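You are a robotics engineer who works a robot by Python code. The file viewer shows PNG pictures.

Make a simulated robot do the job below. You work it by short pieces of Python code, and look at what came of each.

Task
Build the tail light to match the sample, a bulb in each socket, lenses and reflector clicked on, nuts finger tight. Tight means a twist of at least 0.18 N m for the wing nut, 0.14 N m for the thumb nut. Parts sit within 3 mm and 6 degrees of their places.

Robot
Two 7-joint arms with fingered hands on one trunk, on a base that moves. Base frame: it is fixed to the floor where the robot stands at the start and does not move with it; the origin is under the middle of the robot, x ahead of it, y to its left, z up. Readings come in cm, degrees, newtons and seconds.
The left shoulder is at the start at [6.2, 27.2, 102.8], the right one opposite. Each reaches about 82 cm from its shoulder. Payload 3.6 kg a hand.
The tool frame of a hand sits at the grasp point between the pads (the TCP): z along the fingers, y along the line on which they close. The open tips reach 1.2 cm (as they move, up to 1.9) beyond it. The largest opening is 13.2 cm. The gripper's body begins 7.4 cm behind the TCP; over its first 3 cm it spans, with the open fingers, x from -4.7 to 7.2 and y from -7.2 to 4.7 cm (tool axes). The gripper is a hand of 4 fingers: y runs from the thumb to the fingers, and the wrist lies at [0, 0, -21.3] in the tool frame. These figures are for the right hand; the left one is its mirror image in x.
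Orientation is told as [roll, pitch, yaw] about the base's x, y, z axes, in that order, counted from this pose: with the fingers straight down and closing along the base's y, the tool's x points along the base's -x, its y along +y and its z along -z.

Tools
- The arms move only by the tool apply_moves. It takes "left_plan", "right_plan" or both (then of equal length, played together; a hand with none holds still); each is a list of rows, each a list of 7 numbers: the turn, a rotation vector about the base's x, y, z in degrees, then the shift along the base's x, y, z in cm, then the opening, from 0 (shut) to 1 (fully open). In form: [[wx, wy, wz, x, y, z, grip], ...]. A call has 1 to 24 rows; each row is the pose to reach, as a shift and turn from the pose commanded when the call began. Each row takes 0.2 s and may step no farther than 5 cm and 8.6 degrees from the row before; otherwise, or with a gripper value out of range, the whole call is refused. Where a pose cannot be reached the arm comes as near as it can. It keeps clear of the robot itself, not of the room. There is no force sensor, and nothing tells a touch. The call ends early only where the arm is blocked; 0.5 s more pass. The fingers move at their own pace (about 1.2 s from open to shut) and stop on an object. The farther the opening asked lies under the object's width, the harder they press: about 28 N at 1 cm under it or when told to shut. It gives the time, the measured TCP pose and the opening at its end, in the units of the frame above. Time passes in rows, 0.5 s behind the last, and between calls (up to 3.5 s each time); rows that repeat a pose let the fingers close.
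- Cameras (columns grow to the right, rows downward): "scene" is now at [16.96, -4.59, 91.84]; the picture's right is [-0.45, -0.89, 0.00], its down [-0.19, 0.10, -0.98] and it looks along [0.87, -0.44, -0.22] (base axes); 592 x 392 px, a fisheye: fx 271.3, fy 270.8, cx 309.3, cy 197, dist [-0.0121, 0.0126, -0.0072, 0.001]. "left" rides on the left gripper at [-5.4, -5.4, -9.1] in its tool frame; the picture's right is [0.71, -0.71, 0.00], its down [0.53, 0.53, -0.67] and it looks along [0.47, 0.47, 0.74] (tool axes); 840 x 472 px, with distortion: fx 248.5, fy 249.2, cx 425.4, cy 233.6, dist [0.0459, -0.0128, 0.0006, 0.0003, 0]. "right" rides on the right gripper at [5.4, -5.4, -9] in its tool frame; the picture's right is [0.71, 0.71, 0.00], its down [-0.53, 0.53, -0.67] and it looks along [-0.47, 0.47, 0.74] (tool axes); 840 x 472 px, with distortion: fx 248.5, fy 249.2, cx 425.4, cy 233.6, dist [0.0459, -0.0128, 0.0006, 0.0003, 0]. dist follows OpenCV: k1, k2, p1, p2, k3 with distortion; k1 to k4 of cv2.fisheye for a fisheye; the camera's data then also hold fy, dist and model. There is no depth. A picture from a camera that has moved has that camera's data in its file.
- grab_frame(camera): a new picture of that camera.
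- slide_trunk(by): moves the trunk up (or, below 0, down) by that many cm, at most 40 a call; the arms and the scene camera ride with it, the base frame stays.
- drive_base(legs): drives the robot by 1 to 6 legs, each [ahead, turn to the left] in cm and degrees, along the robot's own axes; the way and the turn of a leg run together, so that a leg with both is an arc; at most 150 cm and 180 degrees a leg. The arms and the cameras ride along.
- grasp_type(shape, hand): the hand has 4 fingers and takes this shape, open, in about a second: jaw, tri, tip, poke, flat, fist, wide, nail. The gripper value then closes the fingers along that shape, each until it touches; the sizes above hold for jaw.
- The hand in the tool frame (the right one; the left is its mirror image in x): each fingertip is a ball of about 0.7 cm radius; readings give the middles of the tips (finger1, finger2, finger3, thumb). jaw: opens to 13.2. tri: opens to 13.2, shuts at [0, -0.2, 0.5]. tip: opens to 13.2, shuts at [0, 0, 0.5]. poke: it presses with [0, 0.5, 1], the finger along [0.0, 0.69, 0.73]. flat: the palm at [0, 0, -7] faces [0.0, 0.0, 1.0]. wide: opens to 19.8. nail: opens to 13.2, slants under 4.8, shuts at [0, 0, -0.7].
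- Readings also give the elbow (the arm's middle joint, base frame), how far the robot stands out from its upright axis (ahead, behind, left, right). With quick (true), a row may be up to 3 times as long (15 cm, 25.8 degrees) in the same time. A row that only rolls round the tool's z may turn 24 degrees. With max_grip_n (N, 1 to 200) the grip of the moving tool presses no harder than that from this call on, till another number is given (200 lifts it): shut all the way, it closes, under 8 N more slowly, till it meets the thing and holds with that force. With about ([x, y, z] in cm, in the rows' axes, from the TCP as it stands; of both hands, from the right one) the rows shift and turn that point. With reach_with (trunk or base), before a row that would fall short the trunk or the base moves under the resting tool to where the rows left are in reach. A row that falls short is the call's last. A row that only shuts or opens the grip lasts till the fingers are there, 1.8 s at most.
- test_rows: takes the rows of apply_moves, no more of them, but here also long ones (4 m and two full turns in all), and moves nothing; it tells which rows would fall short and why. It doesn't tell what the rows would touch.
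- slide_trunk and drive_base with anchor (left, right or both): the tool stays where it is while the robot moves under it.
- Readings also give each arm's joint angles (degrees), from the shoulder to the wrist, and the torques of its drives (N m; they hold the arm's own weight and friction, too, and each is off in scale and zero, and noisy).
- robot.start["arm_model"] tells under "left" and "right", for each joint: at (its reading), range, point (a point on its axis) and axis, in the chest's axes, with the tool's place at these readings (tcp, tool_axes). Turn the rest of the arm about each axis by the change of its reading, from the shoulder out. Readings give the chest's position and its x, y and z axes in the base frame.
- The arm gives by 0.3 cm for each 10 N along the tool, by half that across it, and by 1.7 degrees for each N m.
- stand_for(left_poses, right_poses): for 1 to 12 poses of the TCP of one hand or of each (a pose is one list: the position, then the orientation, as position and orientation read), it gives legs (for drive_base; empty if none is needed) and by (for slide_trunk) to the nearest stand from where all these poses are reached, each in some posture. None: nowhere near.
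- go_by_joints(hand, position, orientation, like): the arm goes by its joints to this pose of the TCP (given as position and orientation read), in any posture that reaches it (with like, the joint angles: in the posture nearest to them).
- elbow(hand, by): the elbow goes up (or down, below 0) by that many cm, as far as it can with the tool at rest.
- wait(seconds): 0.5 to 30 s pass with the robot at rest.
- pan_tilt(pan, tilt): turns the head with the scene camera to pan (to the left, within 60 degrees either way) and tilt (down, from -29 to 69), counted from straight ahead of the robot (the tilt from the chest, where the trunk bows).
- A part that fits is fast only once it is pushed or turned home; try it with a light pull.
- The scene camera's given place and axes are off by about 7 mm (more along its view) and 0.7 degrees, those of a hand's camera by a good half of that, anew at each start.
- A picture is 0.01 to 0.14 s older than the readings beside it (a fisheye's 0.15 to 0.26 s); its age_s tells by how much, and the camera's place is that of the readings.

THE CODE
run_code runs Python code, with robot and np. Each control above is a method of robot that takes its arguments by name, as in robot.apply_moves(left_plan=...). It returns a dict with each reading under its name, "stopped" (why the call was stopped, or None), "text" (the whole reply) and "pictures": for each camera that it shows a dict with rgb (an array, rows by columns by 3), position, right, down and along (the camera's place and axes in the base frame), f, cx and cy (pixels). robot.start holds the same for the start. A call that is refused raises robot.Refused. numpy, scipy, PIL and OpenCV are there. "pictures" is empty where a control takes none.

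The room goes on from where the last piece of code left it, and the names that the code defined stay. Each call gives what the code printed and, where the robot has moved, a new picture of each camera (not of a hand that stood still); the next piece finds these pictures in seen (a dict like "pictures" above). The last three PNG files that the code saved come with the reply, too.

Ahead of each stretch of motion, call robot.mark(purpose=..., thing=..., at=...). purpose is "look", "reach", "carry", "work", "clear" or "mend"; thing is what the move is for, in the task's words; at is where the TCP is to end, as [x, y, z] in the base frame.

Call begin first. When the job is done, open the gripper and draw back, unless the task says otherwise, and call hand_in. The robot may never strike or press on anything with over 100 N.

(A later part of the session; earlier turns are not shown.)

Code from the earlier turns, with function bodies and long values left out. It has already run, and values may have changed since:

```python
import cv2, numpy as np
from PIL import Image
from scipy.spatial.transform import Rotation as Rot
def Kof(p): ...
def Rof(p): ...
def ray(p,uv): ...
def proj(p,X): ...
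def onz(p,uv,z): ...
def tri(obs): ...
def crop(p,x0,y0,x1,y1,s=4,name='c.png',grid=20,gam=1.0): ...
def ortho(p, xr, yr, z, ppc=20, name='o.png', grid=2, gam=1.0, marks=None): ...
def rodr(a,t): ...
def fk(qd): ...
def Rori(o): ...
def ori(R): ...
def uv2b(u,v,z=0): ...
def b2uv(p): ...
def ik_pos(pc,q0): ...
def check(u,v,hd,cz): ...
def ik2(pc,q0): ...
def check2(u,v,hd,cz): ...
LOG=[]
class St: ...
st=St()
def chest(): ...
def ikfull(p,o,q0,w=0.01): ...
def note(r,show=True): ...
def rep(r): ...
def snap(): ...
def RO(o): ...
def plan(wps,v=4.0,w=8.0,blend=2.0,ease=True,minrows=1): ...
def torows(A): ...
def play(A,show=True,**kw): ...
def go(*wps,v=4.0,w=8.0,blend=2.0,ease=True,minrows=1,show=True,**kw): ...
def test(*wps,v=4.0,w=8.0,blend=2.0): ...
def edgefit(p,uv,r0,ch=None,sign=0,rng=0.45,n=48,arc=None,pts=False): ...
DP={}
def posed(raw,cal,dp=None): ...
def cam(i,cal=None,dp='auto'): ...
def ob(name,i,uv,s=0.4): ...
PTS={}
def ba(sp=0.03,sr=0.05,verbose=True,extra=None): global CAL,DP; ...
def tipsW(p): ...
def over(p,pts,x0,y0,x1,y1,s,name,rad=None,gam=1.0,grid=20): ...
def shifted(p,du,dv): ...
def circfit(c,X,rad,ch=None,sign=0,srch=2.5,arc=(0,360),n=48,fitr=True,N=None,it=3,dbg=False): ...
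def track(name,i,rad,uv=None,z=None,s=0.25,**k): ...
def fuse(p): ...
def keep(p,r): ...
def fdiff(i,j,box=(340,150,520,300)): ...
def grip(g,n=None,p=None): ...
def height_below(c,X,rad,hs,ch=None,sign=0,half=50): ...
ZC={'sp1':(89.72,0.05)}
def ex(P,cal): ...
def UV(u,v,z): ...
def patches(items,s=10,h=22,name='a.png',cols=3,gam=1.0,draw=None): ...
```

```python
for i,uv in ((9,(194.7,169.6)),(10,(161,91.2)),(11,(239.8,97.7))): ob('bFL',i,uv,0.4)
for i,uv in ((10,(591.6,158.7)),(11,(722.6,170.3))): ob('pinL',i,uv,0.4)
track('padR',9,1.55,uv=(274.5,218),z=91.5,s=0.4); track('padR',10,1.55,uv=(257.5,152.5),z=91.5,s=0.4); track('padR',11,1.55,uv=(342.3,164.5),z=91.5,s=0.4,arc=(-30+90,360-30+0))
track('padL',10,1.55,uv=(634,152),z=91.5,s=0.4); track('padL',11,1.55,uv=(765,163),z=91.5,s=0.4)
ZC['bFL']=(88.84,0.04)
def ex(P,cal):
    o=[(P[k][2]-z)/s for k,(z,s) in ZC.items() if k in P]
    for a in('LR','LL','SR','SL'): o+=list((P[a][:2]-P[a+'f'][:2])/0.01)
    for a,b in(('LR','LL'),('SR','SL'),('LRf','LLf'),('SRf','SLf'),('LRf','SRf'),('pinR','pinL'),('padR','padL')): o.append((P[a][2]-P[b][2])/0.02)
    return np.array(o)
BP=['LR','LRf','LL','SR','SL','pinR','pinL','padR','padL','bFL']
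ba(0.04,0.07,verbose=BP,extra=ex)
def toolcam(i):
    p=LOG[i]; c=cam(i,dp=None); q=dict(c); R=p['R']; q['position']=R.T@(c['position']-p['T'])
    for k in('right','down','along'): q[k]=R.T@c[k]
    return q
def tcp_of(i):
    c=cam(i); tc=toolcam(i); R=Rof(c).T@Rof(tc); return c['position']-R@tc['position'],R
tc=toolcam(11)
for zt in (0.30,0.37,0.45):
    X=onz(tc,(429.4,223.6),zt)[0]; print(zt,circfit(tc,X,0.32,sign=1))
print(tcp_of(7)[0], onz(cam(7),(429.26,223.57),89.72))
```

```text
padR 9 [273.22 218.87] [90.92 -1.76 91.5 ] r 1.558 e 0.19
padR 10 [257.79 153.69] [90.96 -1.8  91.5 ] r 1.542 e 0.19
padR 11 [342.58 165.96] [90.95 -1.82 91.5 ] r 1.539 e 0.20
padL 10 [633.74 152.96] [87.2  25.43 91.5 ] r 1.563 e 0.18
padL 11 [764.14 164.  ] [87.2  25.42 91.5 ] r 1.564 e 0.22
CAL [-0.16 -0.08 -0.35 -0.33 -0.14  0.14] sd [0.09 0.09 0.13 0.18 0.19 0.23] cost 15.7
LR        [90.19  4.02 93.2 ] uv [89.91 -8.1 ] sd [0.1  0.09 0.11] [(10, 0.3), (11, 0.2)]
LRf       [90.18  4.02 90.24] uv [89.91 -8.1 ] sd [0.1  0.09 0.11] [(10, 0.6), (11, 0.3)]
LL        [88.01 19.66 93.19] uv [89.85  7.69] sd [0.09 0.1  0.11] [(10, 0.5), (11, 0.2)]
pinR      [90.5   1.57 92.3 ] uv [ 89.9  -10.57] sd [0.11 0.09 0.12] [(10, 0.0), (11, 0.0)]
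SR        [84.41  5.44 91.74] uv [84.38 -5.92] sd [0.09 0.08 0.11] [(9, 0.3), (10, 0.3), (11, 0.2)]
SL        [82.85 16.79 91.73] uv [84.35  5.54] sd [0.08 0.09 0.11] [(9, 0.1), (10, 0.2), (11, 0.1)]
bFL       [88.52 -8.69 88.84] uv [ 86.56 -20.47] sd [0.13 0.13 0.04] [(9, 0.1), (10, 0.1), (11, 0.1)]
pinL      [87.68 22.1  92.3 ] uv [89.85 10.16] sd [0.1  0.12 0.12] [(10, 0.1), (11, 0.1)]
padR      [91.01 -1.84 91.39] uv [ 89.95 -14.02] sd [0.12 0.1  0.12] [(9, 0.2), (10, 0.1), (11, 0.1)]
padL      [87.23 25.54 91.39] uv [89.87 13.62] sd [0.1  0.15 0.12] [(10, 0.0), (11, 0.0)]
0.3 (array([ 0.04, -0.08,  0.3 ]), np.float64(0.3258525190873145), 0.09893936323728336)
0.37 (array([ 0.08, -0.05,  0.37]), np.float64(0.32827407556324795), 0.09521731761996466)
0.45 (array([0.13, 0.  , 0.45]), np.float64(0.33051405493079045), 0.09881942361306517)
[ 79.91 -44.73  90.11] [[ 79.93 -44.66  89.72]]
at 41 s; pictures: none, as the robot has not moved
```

```python
def Rz(y): return Rori([0,0,y])
def circ(X,r,n=24): a=np.linspace(0,2*np.pi,n,endpoint=False); return np.array(X)+np.c_[r*np.cos(a),r*np.sin(a),0*a]
held=np.array([0.09,-0.04,1.27])
tgt=PTS['LR']-Rz(232.7)@held; print(tgt, tcp_of(11)[0], st.p)
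r=go((tgt+[0,0,0.3],),v=1.2); snap()
i=len(LOG)-1
patches([(i,proj(cam(i),PTS[k])[0],circ(PTS[k],rr)) for k,rr in(('LRf',0.3),('SR',0.21),('SL',0.21),('LL',0.21),('padR',1.55),('pinL',0.2))],name='a.png',h=24,s=9)
```

```text
[90.16  3.93 94.47] [90.32  3.84 97.72] [90.4   3.85 97.7 ]
t 42.8 pos [90.17, 4.04, 94.85] ori [0.1, 0.0, -127.3] open 3.46 | cmd [90.16  3.93 94.77] [  0.    0.  232.7] g 0.0 | q [55.7, 115.6, -139.6, 93.8, 156.0, -19.6, -35.1] tq [-0.53, 8.76, 2.1, -1.72, -0.09, 0.02, 0.01] | img 11 
img 12
at 43 s; pictures: scene, left, a.png
```

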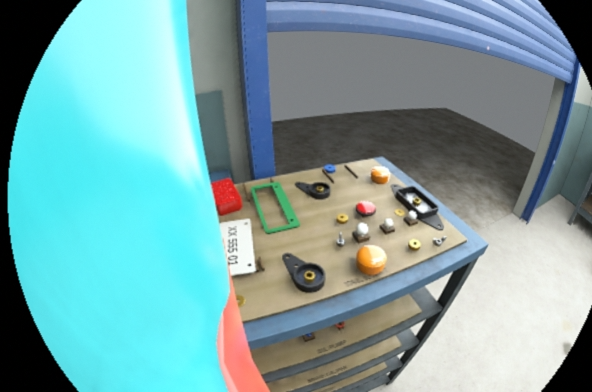

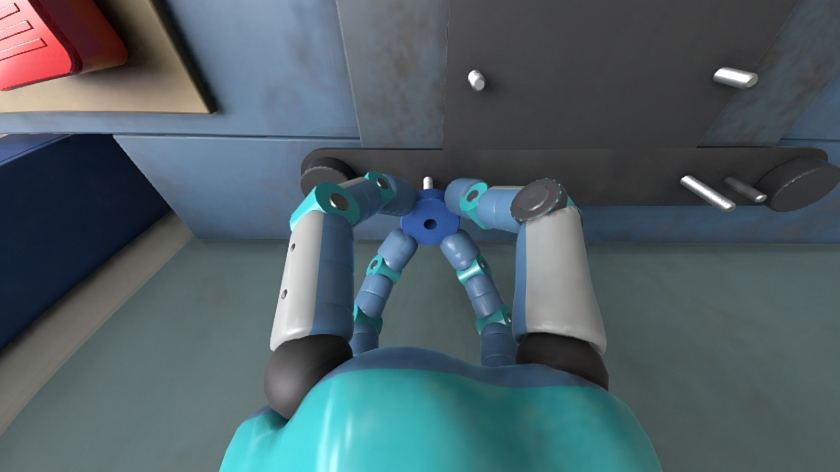

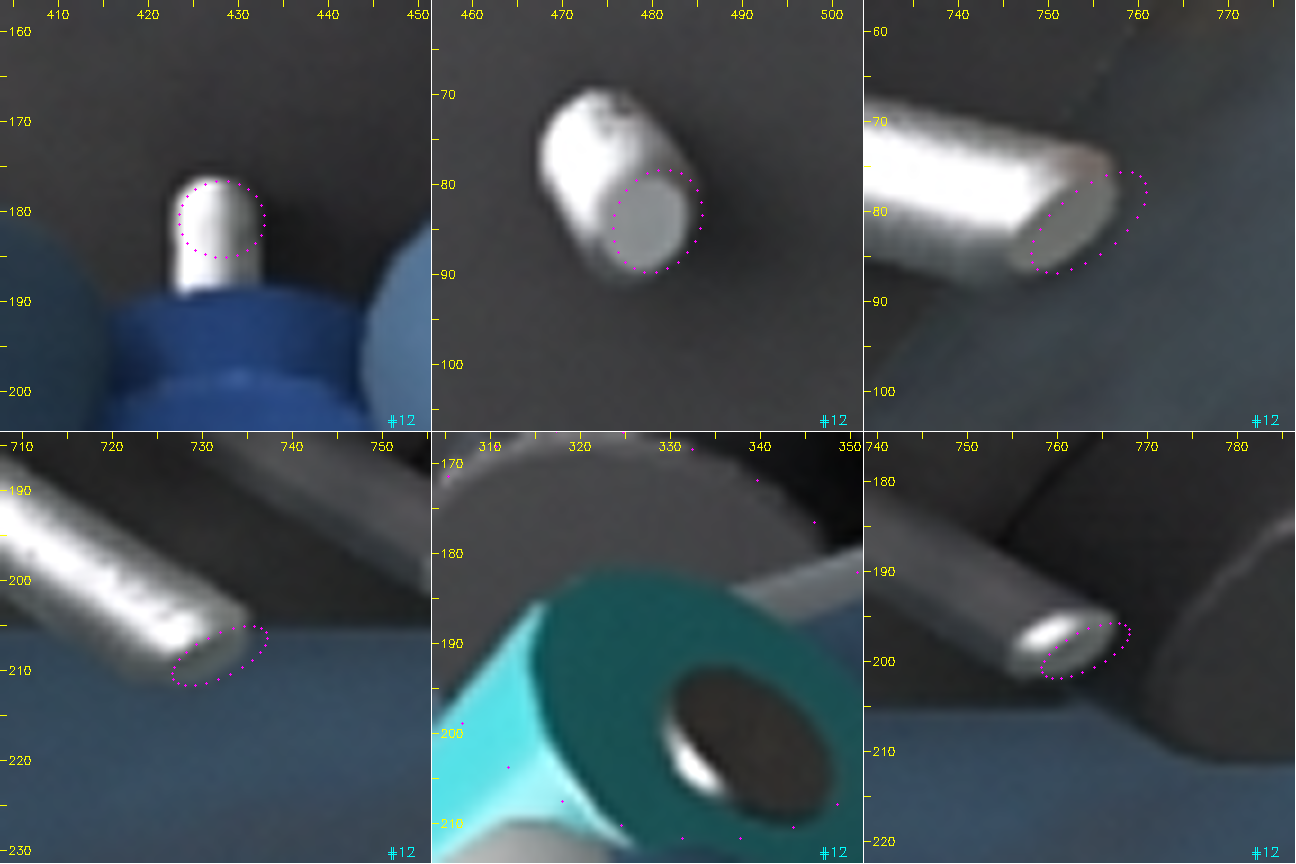

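```python
for k,uv in(('LRf',(427.6,180.6)),('SR',(479.6,84.2)),('SL',(751.6,81.9)),('LL',(730.3,208)),('pinL',(761.5,198.3))): ob(k,12,uv,0.5)
ba(0.04,0.07,verbose=['LR','LL','SR'],extra=ex)
T_,R_=tcp_of(12); print(T_,ori(R_),'hole',T_+R_@held,'stud',PTS['LR'])
test((st.p+[0,0,-3.3],),v=0.5)
def selfmotion(q,sgn,n=60):
    q=np.array(q,float); c,Rc=chest(); out=[]; p0,R0,_=fk(q); last=None
    for k in range(n):
        J=np.zeros((6,7)); p,R,pts=fk(q)
        for j in range(7):
            d=np.zeros(7); d[j]=0.01; p2,R2,_=fk(q+d); J[:,j]=np.r_[p2-p,30*Rot.from_matrix(R2@R.T).as_rotvec()]/0.01
        nv=np.linalg.svd(J)[2][-1]
        if last is None: nv*=sgn*np.sign(nv[2])
        else: nv*=np.sign(nv@last)
        last=nv; q=q+np.linalg.pinv(J)@np.r_[p0-p,30*Rot.from_matrix(R0@R.T).as_rotvec()]+6*nv
        if k%4==0: print(q.round(),(Rc@pts[3]+c).round())
selfmotion(st.r['left_joint angles'],1,70)
```

```text
CAL [-0.17 -0.07 -0.38 -0.32 -0.17  0.12] sd [0.09 0.09 0.12 0.17 0.18 0.21] cost 17.2
LR        [90.2   4.   93.19] uv [89.93 -8.12] sd [0.1  0.08 0.11] [(10, 0.3), (11, 0.2)]
LL        [88.02 19.68 93.19] uv [89.86  7.71] sd [0.09 0.1  0.11] [(10, 0.6), (11, 0.1), (12, 0.2)]
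SR        [84.42  5.42 91.71] uv [84.39 -5.94] sd [0.09 0.08 0.11] [(9, 0.3), (10, 0.3), (11, 0.2), (12, 0.1)]
[90.16  3.99 94.86] [   0.13    0.08 -127.24] hole [90.18  4.09 93.59] stud [90.2   4.   93.19]
8 left hand would fall short: row 4, 5, 6, 7, 8 (row 4: joint 3, 5 at its end (1 is at the shoulder); short by 0.6 cm and 0.0 degrees; another posture of the arm reaches the last pose; with reach_with the robot looks for a place from which the rows are in reach)
left fingertips at the last pose, as now bent (base frame): [[89.0, 2.4, 91.2], [91.6, 2.8, 91.2], [91.3, 5.4, 91.2], [88.6, 5.1, 91.2]]
[  52.  115. -136.   94.  158.  -19.  -37.] [ 78.   3. 142.]
[  35.  114. -121.   95.  165.  -19.  -41.] [ 78.   3. 143.]
[  18.  114. -105.   95.  170.  -18.  -45.] [ 78.   2. 143.]
[  1. 114. -89.  95. 175. -18. -48.] [ 78.   2. 143.]
[-16. 114. -73.  95. 180. -18. -52.] [ 79.   1. 143.]
[-33. 114. -58.  95. 186. -18. -56.] [ 79.   1. 143.]
[-49. 115. -43.  94. 193. -19. -61.] [ 79.   0. 143.]
[-65. 117. -30.  93. 203. -20. -68.] [ 79.  -1. 142.]
[-77. 121. -22.  92. 217. -22. -79.] [ 79.  -3. 142.]
[-87. 127. -19.  92. 234. -27. -91.] [ 79.  -5. 141.]
[-96. 135. -20.  91. 251. -35. -99.] [ 79.  -9. 140.]
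[-105.  146.  -25.   90.  265.  -47. -103.] [ 79. -13. 137.]
[-114.  157.  -32.   90.  277.  -61. -103.] [ 78. -17. 132.]
[-124.  167.  -40.   89.  289.  -74.  -99.] [ 75. -19. 127.]
[-134.  176.  -49.   89.  301.  -86.  -94.] [ 73. -19. 121.]
[-145.  183.  -58.   88.  313.  -96.  -86.] [ 70. -17. 116.]
[-155.  188.  -68.   88.  327. -103.  -77.] [ 68. -14. 113.]
[-166.  191.  -79.   88.  342. -108.  -66.] [ 65. -10. 110.]
at 43 s; pictures: scene
```

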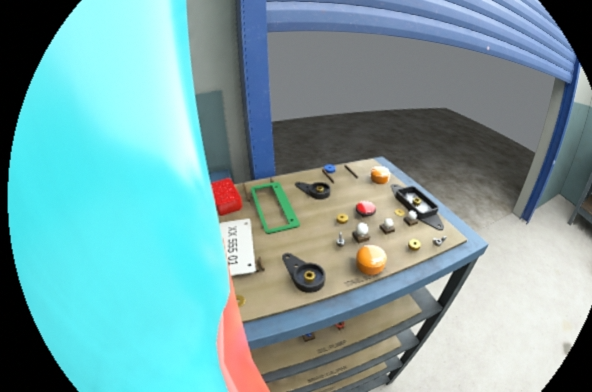

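```python
r=go((st.p+[0.02,-0.07,-0.2],),(st.p+[0.02,-0.07,-1.15],),v=0.3,blend=0.1); snap()
crop(LOG[-1],330,130,530,300,6,'a.png')
```

```text
t 44.4 pos [90.13, 3.87, 94.0] ori [0.0, 0.4, -127.2] open 3.59 | cmd [90.18  3.86 93.62] [  0.    0.  232.7] g 0.0 | q [54.5, 112.8, -140.4, 92.6, 163.0, -18.5, -40.3] tq [-0.34, 5.75, 1.56, -0.75, -0.06, 0.17, 0.0] | img 12 
img 13
at 44 s; pictures: scene, left, a.png
```

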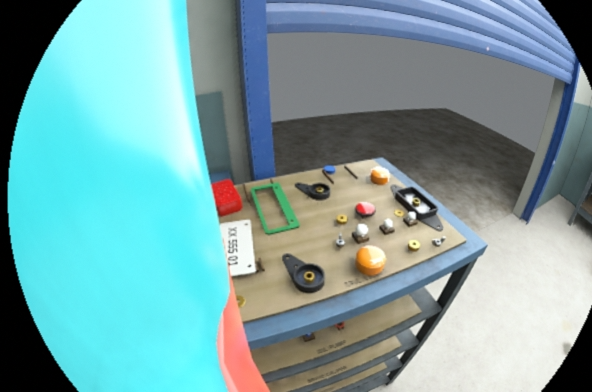

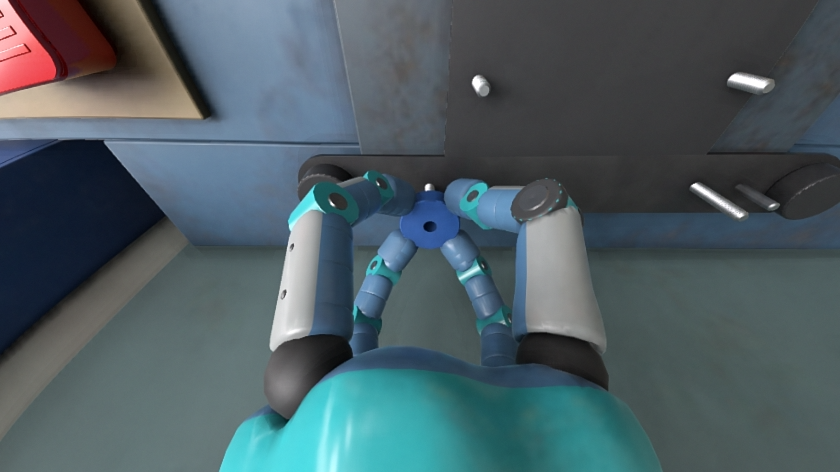

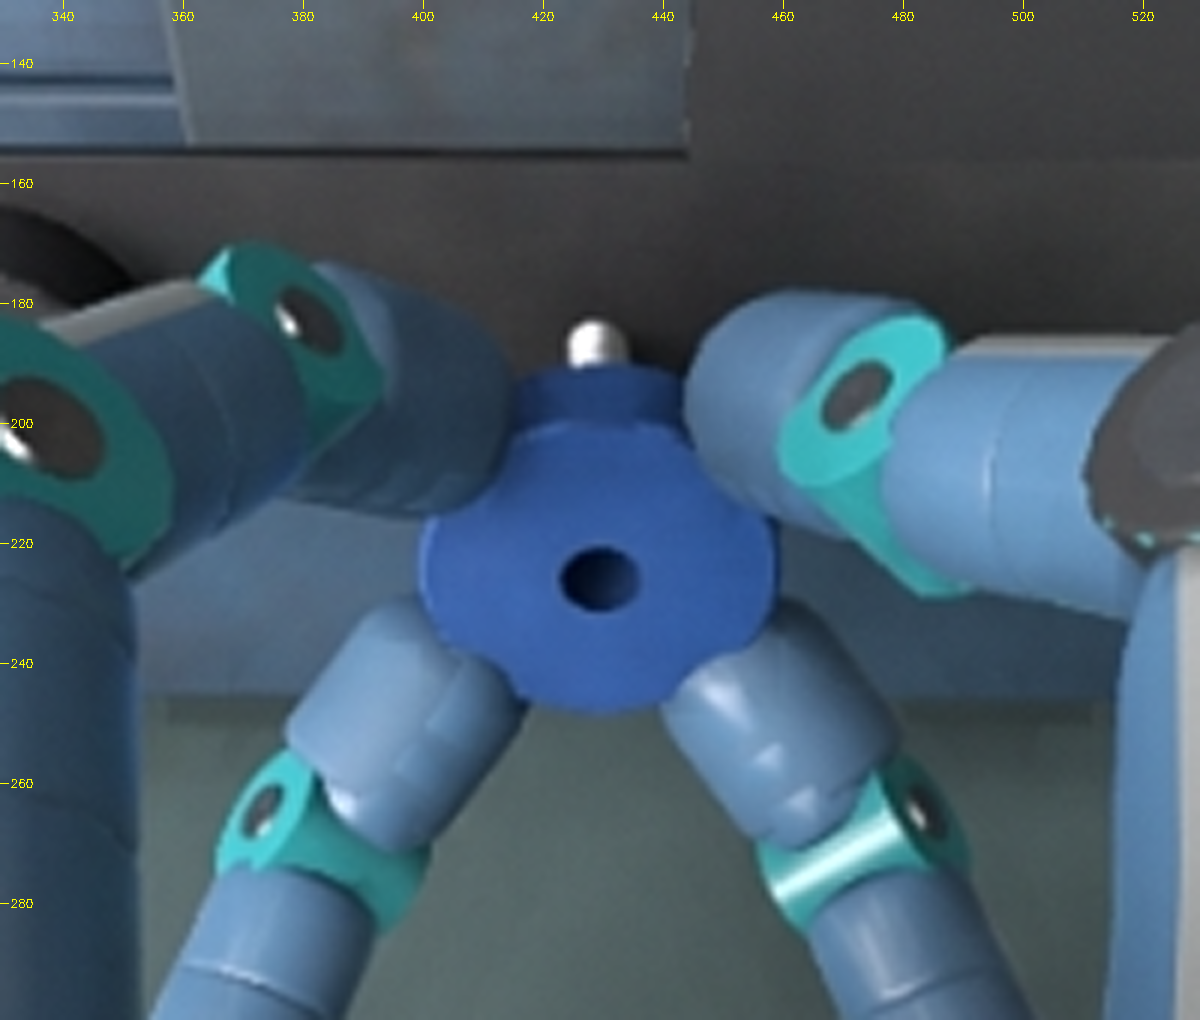

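```python
i=13
patches([(i,proj(cam(i),PTS[k])[0],circ(PTS[k],rr)) for k,rr in(('LRf',0.3),('SR',0.21),('SL',0.21),('LL',0.21),('bFL',0.01),('pinL',0.2))],name='a.png',h=24,s=9)
fdiff(12,13)
```

```text
at 44 s; pictures: a.png, d.png
```

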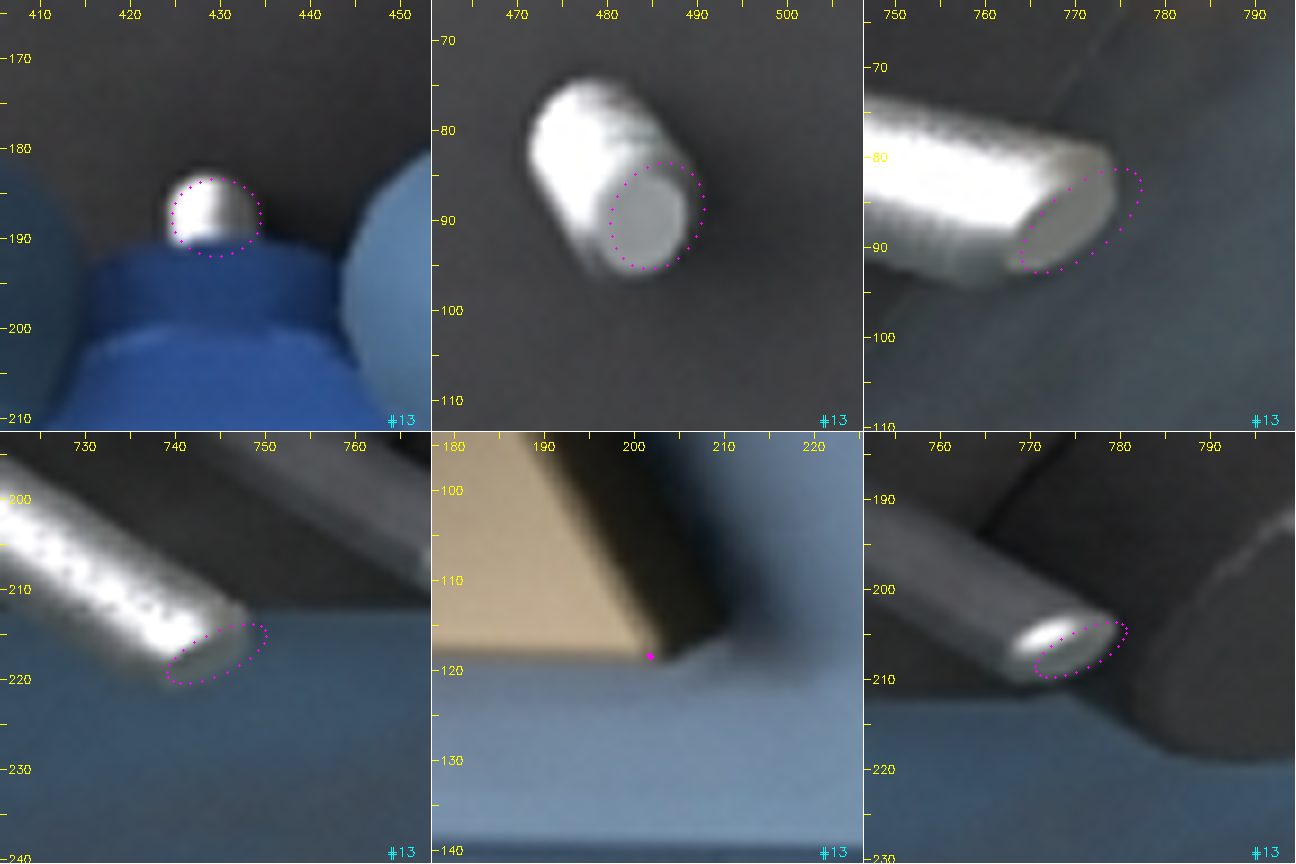

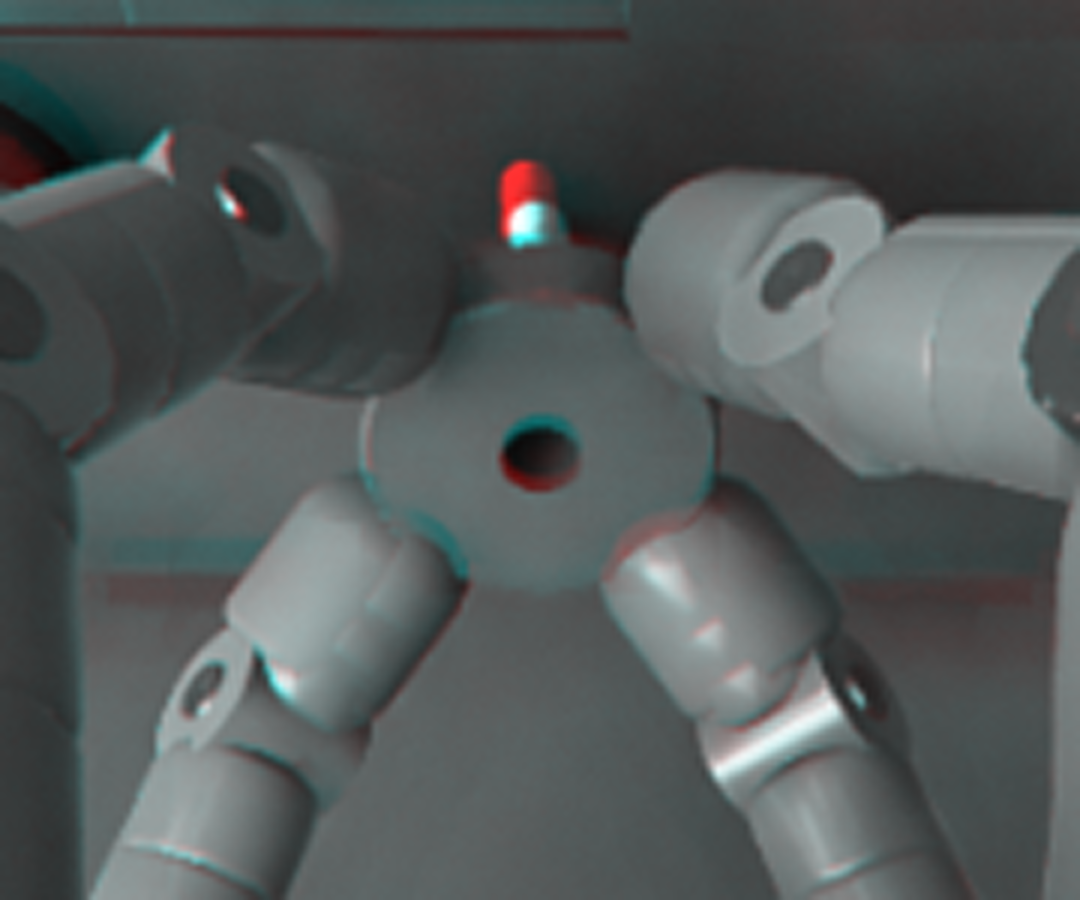

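```python
for k,uv in(('LRf',(429,187.4)),('SR',(483.9,90)),('SL',(768.7,87.7)),('LL',(743.6,217)),('pinL',(774.1,206.3)),('bFL',(203.5,119.1))): ob(k,13,uv,0.5)
ba(0.04,0.07,verbose=['LR','LRf','LL','SR'],extra=ex); print(DP[13])
T_,R_=tcp_of(13); print(T_,ori(R_))
tc=toolcam(13)
for i in (12,13):
  for zt in (0.39,0.25,0.15,0.05):
    X=onz(tc,(429.5,226 if i==13 else 223.6),zt)[0]; tc=toolcam(i); X,r_,e=circfit(tc,X,0.32,sign=1); print(i,zt,X,round(r_,3),'world',T_+R_@X)
for i in (8,12,13):
    im=LOG[i]['rgb'].astype(float); 
    row=im[222:226,395:465,2].mean(0)-im[222:226,395:465,0].mean(0); g=np.gradient(row); print(i,row.round().astype(int)[[2,3,4,5,6,7,8,-11,-10,-9,-8,-7,-6,-5,-4]])
    print(im[184:250,429,2].astype(int))
```

```text
CAL [-0.17 -0.06 -0.4  -0.31 -0.17  0.17] sd [0.08 0.09 0.12 0.17 0.17 0.21] cost 21.1
LR        [90.23  4.   93.17] uv [89.95 -8.13] sd [0.09 0.08 0.11] [(10, 0.3), (11, 0.2)]
LRf       [90.22  3.99 90.18] uv [89.95 -8.13] sd [0.09 0.08 0.11] [(10, 0.5), (11, 0.2), (12, 0.1), (13, 0.4)]
LL        [88.03 19.71 93.17] uv [89.87  7.74] sd [0.09 0.1  0.11] [(10, 0.6), (11, 0.0), (12, 0.1), (13, 0.3)]
SR        [84.43  5.41 91.68] uv [84.39 -5.95] sd [0.09 0.08 0.1 ] [(9, 0.2), (10, 0.4), (11, 0.3), (12, 0.2), (13, 0.6)]
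[-0.02  0.01  0.04  0.03 -0.01  0.04]
[90.12  3.86 94.11] [  -0.02    0.27 -127.21]
12 0.39 [ 0.12 -0.02  0.39] 0.333 world [90.18  3.97 93.72]
12 0.25 [ 0.03 -0.1   0.25] 0.328 world [90.07  3.95 93.86]
12 0.15 [-0.03 -0.15  0.15] 0.325 world [89.98  3.93 93.96]
12 0.05 [-0.09 -0.21  0.05] 0.321 world [89.9   3.92 94.06]
13 0.39 [0.22 0.1  0.39] 0.345 world [90.33  3.98 93.72]
13 0.25 [0.13 0.02 0.25] 0.34 world [90.22  3.96 93.86]
13 0.15 [ 0.07 -0.04  0.15] 0.337 world [90.14  3.94 93.96]
13 0.05 [ 0.01 -0.09  0.05] 0.333 world [90.05  3.93 94.06]
8 [-51 -40  -2  58 105 125 130 112 110 108  94  59  12 -24 -40]
[130 128 136 162 136 139 154 159 159 159 158 158 160 167 197 199 193 193 189 189 191 193 193 194 194 196 197 202 202 201 201 205 204 200 150  80  56  55  56
  59  64  71  80  86 108 165 196 202 202 202 200 201 201 202 201 201 200 201 196 183 165 158 133 120 118 117]
12 [ 45  50  65  88 106 108 104  96  96  94  89  76  58  44  38]
[134 135 141 139 133 101 111 116 118 118 118 118 121 121 137 142 131 126 123 124 124 124 124 124 126 127 130 133 134 136 137 139 140 138 125  62  28  26  29
  33  40  47  52  56  64 106 145 151 154 156 155 155 156 157 155 156 156 157 155 150 142 125 106  95  91  91]
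13 [ 53  61  80 101 110 110 110 104 104 104 102  91  69  49  39]
[220 228 229 208 198 214 164 108 111 116 115 115 113 115 114 116 122 132 143 143 143 144 142 141 141 143 145 150 152 153 155 157 157 160 159 160 154  87  42
  36  36  39  41  46  47  50  54  76 152 169 171 170 168 169 169 169 170 168 171 171 170 169 166 159 141 116]
at 44 s; pictures: none, as the robot has not moved
```

```python
robot.mark(purpose='mend',thing='spacer',at=[90.2,3.9,94.7])
r=go(([90.24,3.92,94.7],),v=0.6,show=False)
r=robot.slide_trunk(by=-5,anchor='left'); note(r); print(r['chest position'],r['chest axes']); snap()
def check(i,keys=(('LRf',0.3),('SR',0.21),('SL',0.21),('LL',0.21),('bFL',0.01),('pinL',0.2)),name='a.png',h=24,s=9,gam=1.0):
    i%=len(LOG); patches([(i,proj(cam(i),PTS[k])[0],circ(PTS[k],rr)) for k,rr in keys],name=name,h=h,s=s,gam=gam); print({k:proj(cam(i),PTS[k])[0].round(1).tolist() for k,_ in keys})
check(-1)
```

```text
t 47.2 pos [90.07, 3.88, 94.77] ori [-0.2, 0.0, -127.4] open 3.5 | cmd [90.24  3.92 94.7 ] [  0.    0.  232.7] g 0.0 | q [47.1, 124.4, -124.3, 98.4, 141.4, -26.4, -23.4] tq [-0.62, 9.74, 2.45, -2.35, 0.09, 0.1, -0.08] | img 13 
[22.22, -12.92, 127.84] [[0.2818, -0.9595, -0.004], [0.9595, 0.2818, 0.0], [0.0012, -0.0038, 1.0]]
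img 14
{'LRf': [428.7, 182.2], 'SR': [481.1, 85.8], 'SL': [753.6, 82.6], 'LL': [732.3, 209.0], 'bFL': [210.1, 115.4], 'pinL': [763.0, 199.2]}
at 47 s; pictures: scene, right, left, a.png
```

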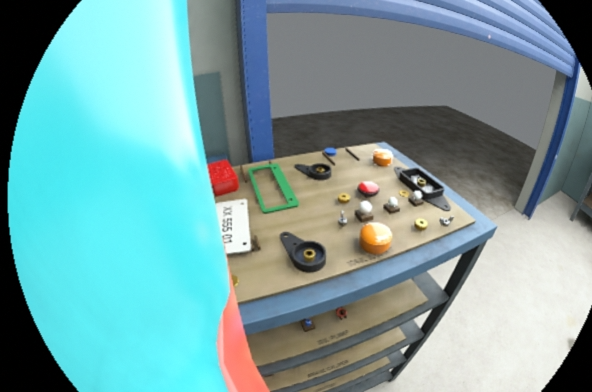

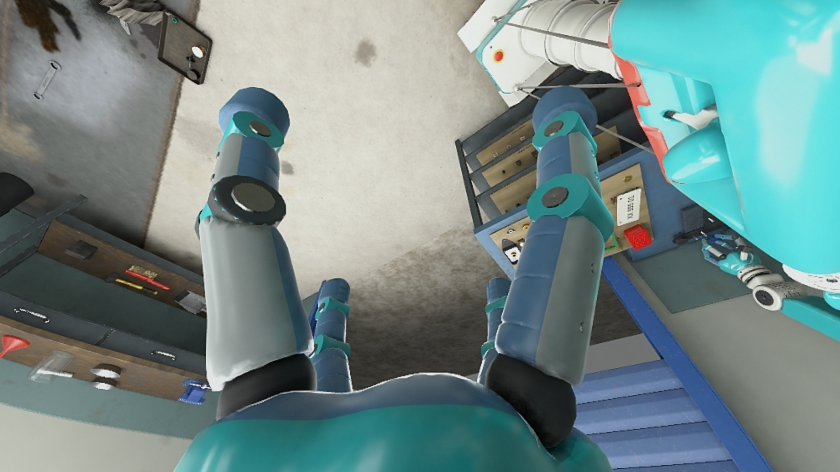

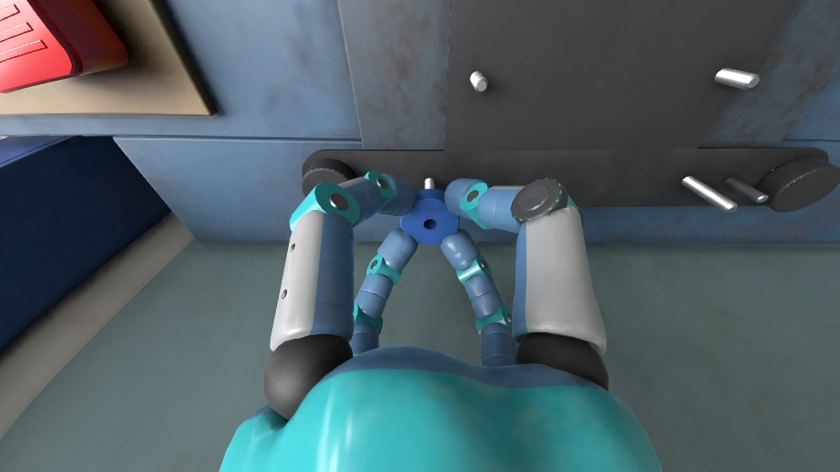

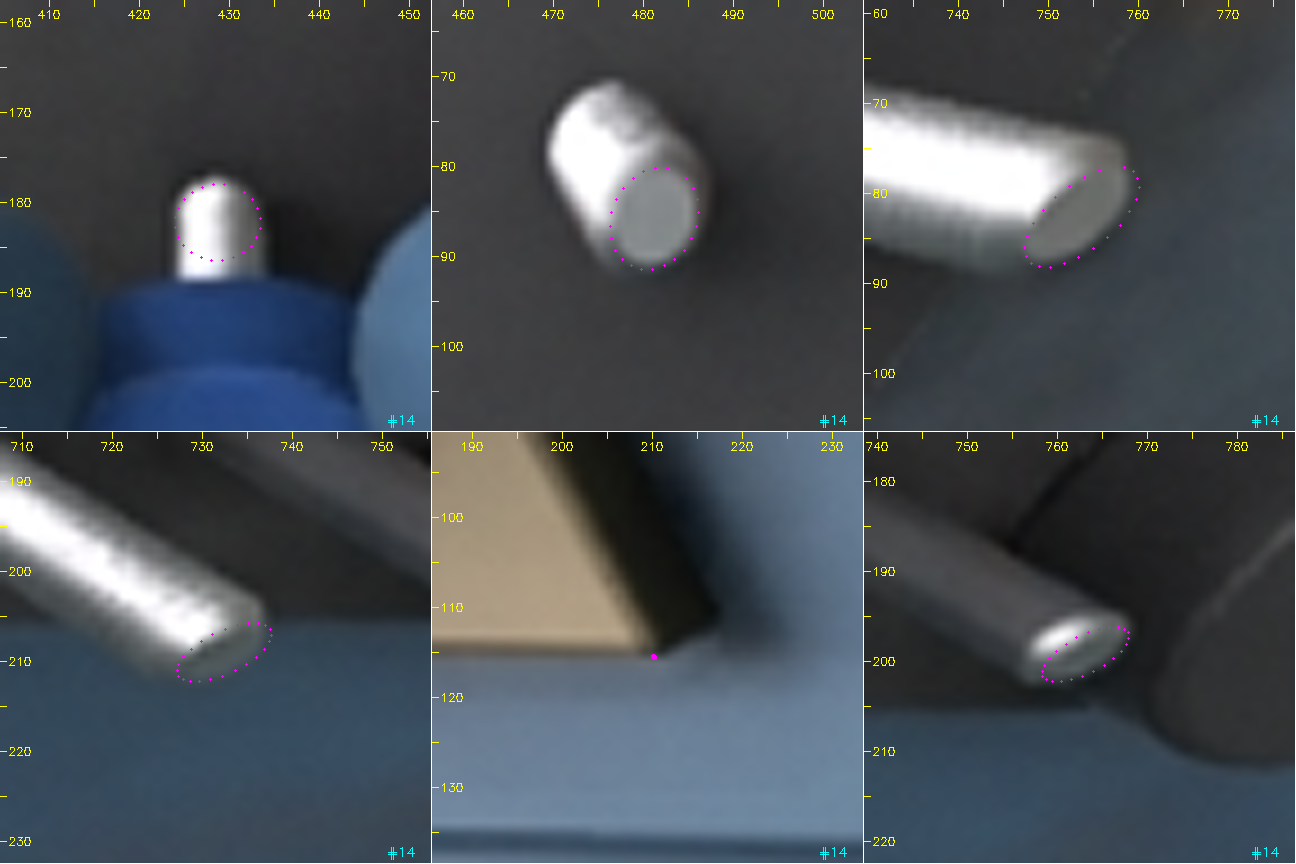

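```python
for k,uv in(('LRf',(429,181.8)),('SR',(481.3,85.8)),('SL',(753.2,82.5)),('LL',(731.8,208.9)),('pinL',(762.7,198.9)),('bFL',(210.6,115.5))): ob(k,14,uv,0.5)
ba(0.04,0.07,verbose=['LR','LRf'],extra=ex); print(DP[14])
T_,R_=tcp_of(14); print(T_,ori(R_)); tc=toolcam(14)
X=onz(tc,(429.5,223.6),0.39)[0]; X,r_,e=circfit(tc,X,0.32,sign=1); print(X,r_,proj(tc,X),'world',T_+R_@X,T_+R_@(X+[0,0,.88]))
X2,r2,e=circfit(tc,X,1.48,ch=[-1,0,1],arc=[(125,145),(305,325),(35,55),(215,235)],srch=2); print(X2,r2,e)
print('pick',tcp_of(6)[0],tcp_of(7)[0],ori(tcp_of(7)[1]))
test((st.p+[0,0,-3.3],),v=0.5)
```

```text
CAL [-0.18 -0.06 -0.41 -0.3  -0.19  0.16] sd [0.08 0.09 0.12 0.17 0.17 0.2 ] cost 21.6
LR        [90.23  4.   93.17] uv [89.95 -8.13] sd [0.09 0.08 0.11] [(10, 0.3), (11, 0.2)]
LRf       [90.22  4.   90.18] uv [89.94 -8.13] sd [0.09 0.08 0.11] [(10, 0.5), (11, 0.2), (12, 0.1), (13, 0.3), (14, 0.3)]
[-0.   -0.01  0.02 -0.    0.01  0.  ]
[90.15  3.89 94.76] [  -0.2     0.05 -127.29]
[ 0.11 -0.    0.39] 0.33097519300421996 [[429.68 223.94]] world [90.21  3.98 94.37] [90.21  3.98 93.49]
[0.07 0.01 0.39] 1.4929159046027225 0.09124064268891041
pick [ 79.92 -44.75  90.1 ] [ 79.91 -44.73  90.11] [  -0.24   -0.03 -127.22]
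8 every row is in reach
left fingertips at the last pose, as now bent (base frame): [[89.1, 2.4, 91.1], [91.7, 2.8, 91.1], [91.4, 5.4, 91.1], [88.7, 5.1, 91.1]]
at 47 s; pictures: scene
```

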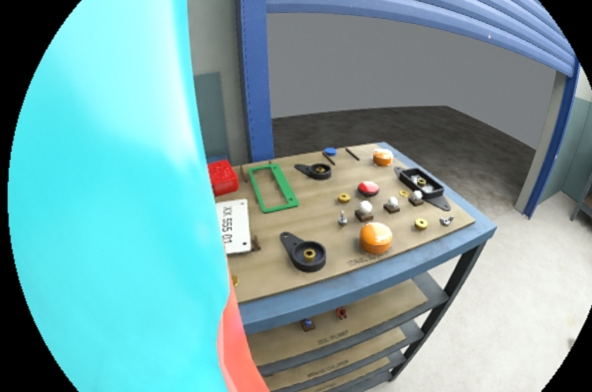

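```python
robot.mark(purpose='carry',thing='spacer',at=[90.2,3.9,91.5])
r=go((st.p+[0.03,0.02,-0.2],),(st.p+[0.03,0.02,-0.85],),v=0.25,blend=0.1); snap(); fdiff(-2,-1)
```

```text
t 48.7 pos [90.41, 3.91, 93.9] ori [-0.2, 0.0, -127.4] open 3.52 | cmd [90.27  3.94 93.85] [  0.    0.  232.7] g 0.0 | q [48.2, 122.9, -126.6, 97.4, 143.4, -25.2, -25.0] tq [-0.96, 10.04, 1.85, -1.46, -0.01, -0.2, -0.07] | img 14 
img 15
at 49 s; pictures: scene, left, d.png
```

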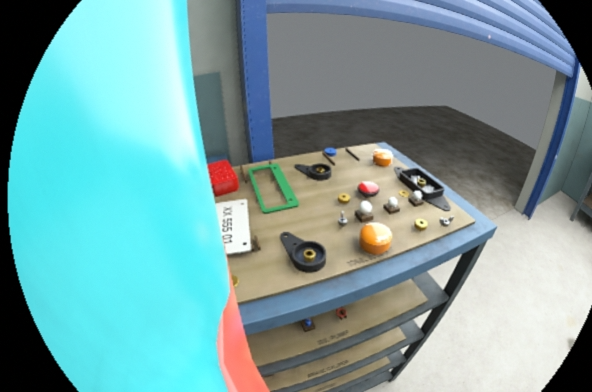

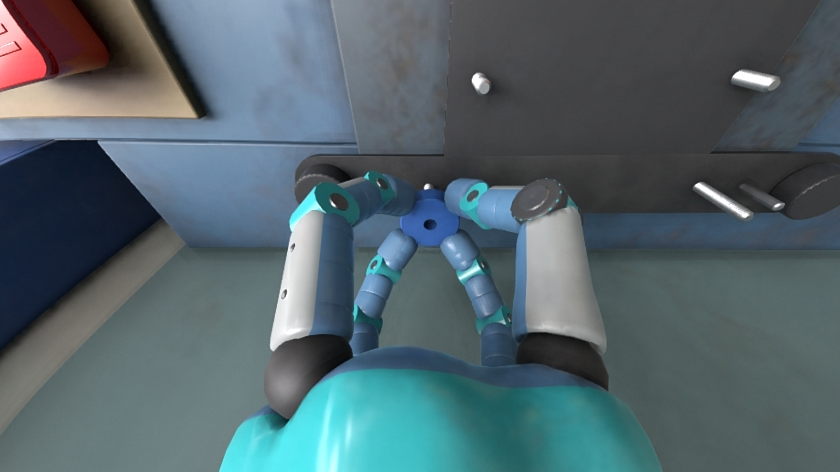

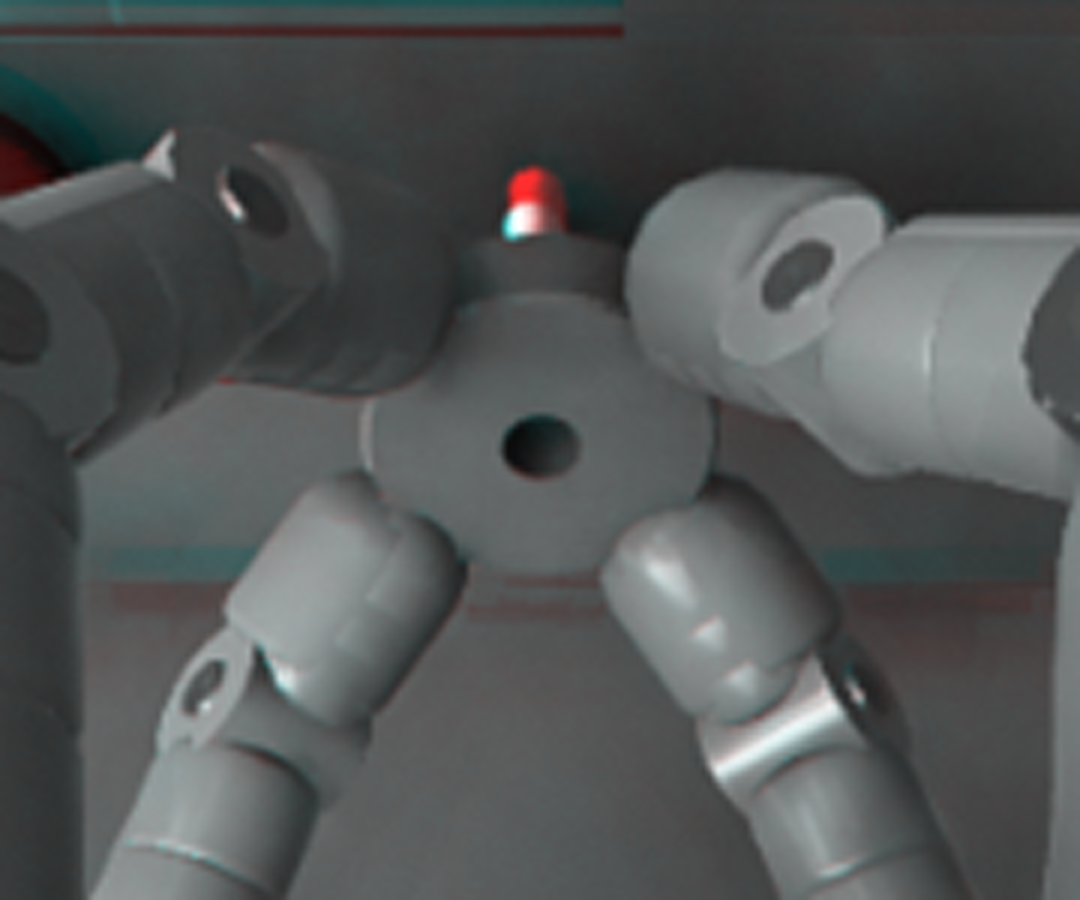

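```python
r=go((st.p*[1,1,0]+[-0.03,0,91.42],),v=0.6); snap(); fdiff(-2,-1)
```

```text
t 50.4 pos [90.3, 3.89, 91.48] ori [-0.2, 0.0, -127.4] open 3.52 | cmd [90.24  3.94 91.42] [  0.    0.  232.7] g 0.0 | q [51.4, 118.1, -132.9, 95.0, 150.1, -21.9, -30.1] tq [-0.58, 9.74, 2.26, -1.52, -0.01, -0.03, -0.03] | img 15 
img 16
at 50 s; pictures: scene, left, d.png
```

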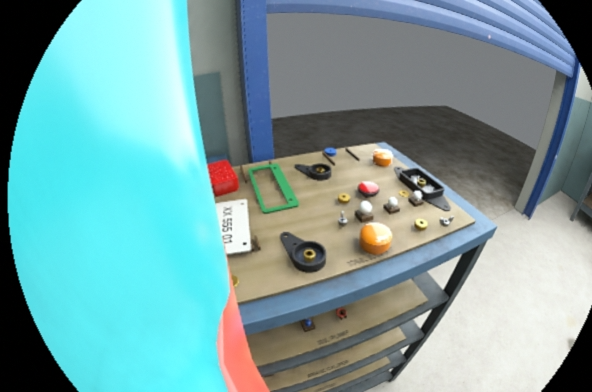

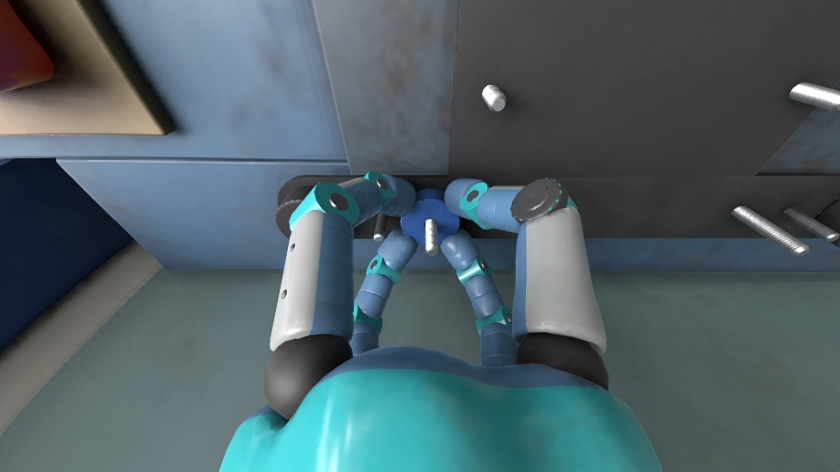

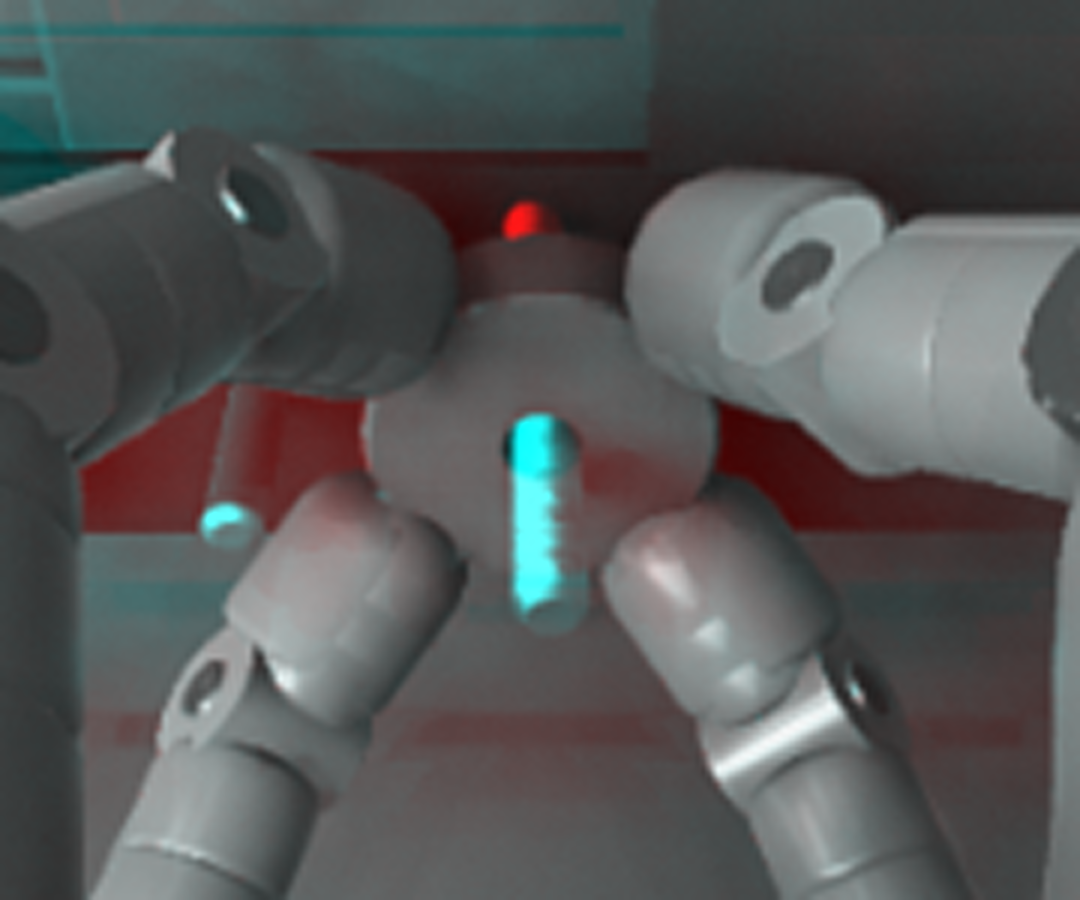

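```python
robot.mark(purpose='clear',thing='spacer',at=[90.2,3.9,96])
r=go((None,None,0.31),show=False); r=go((st.p+[0,0,5],),v=2,show=False); snap()
robot.mark(purpose='reach',thing='second spacer',at=[90.4,-41.1,94.5])
r=go(([86,-8,98.5],),([86,-34,98],),([90.3,-41.1,94.5],250),v=4.5,blend=4); snap(); print(r['left_elbow'])
crop(LOG[-2],330,100,530,300,5,'b.png'); crop(LOG[-1],300,90,560,300,5,'a.png')
```

```text
img 17
t 55.3 pos [90.27, -41.29, 94.51] ori [0.1, -0.1, -110.0] open 4.17 | cmd [ 90.3 -41.1  94.5] [  0.   0. 250.] g 0.31 | q [51.3, 74.7, -68.2, 66.6, 94.2, -69.9, 55.0] tq [8.86, 11.3, 7.94, 0.48, 0.06, 0.12, 0.01] | img 17 
img 18
[80.24, -15.75, 125.72]
at 55 s; pictures: scene, left, b.png, a.png
```

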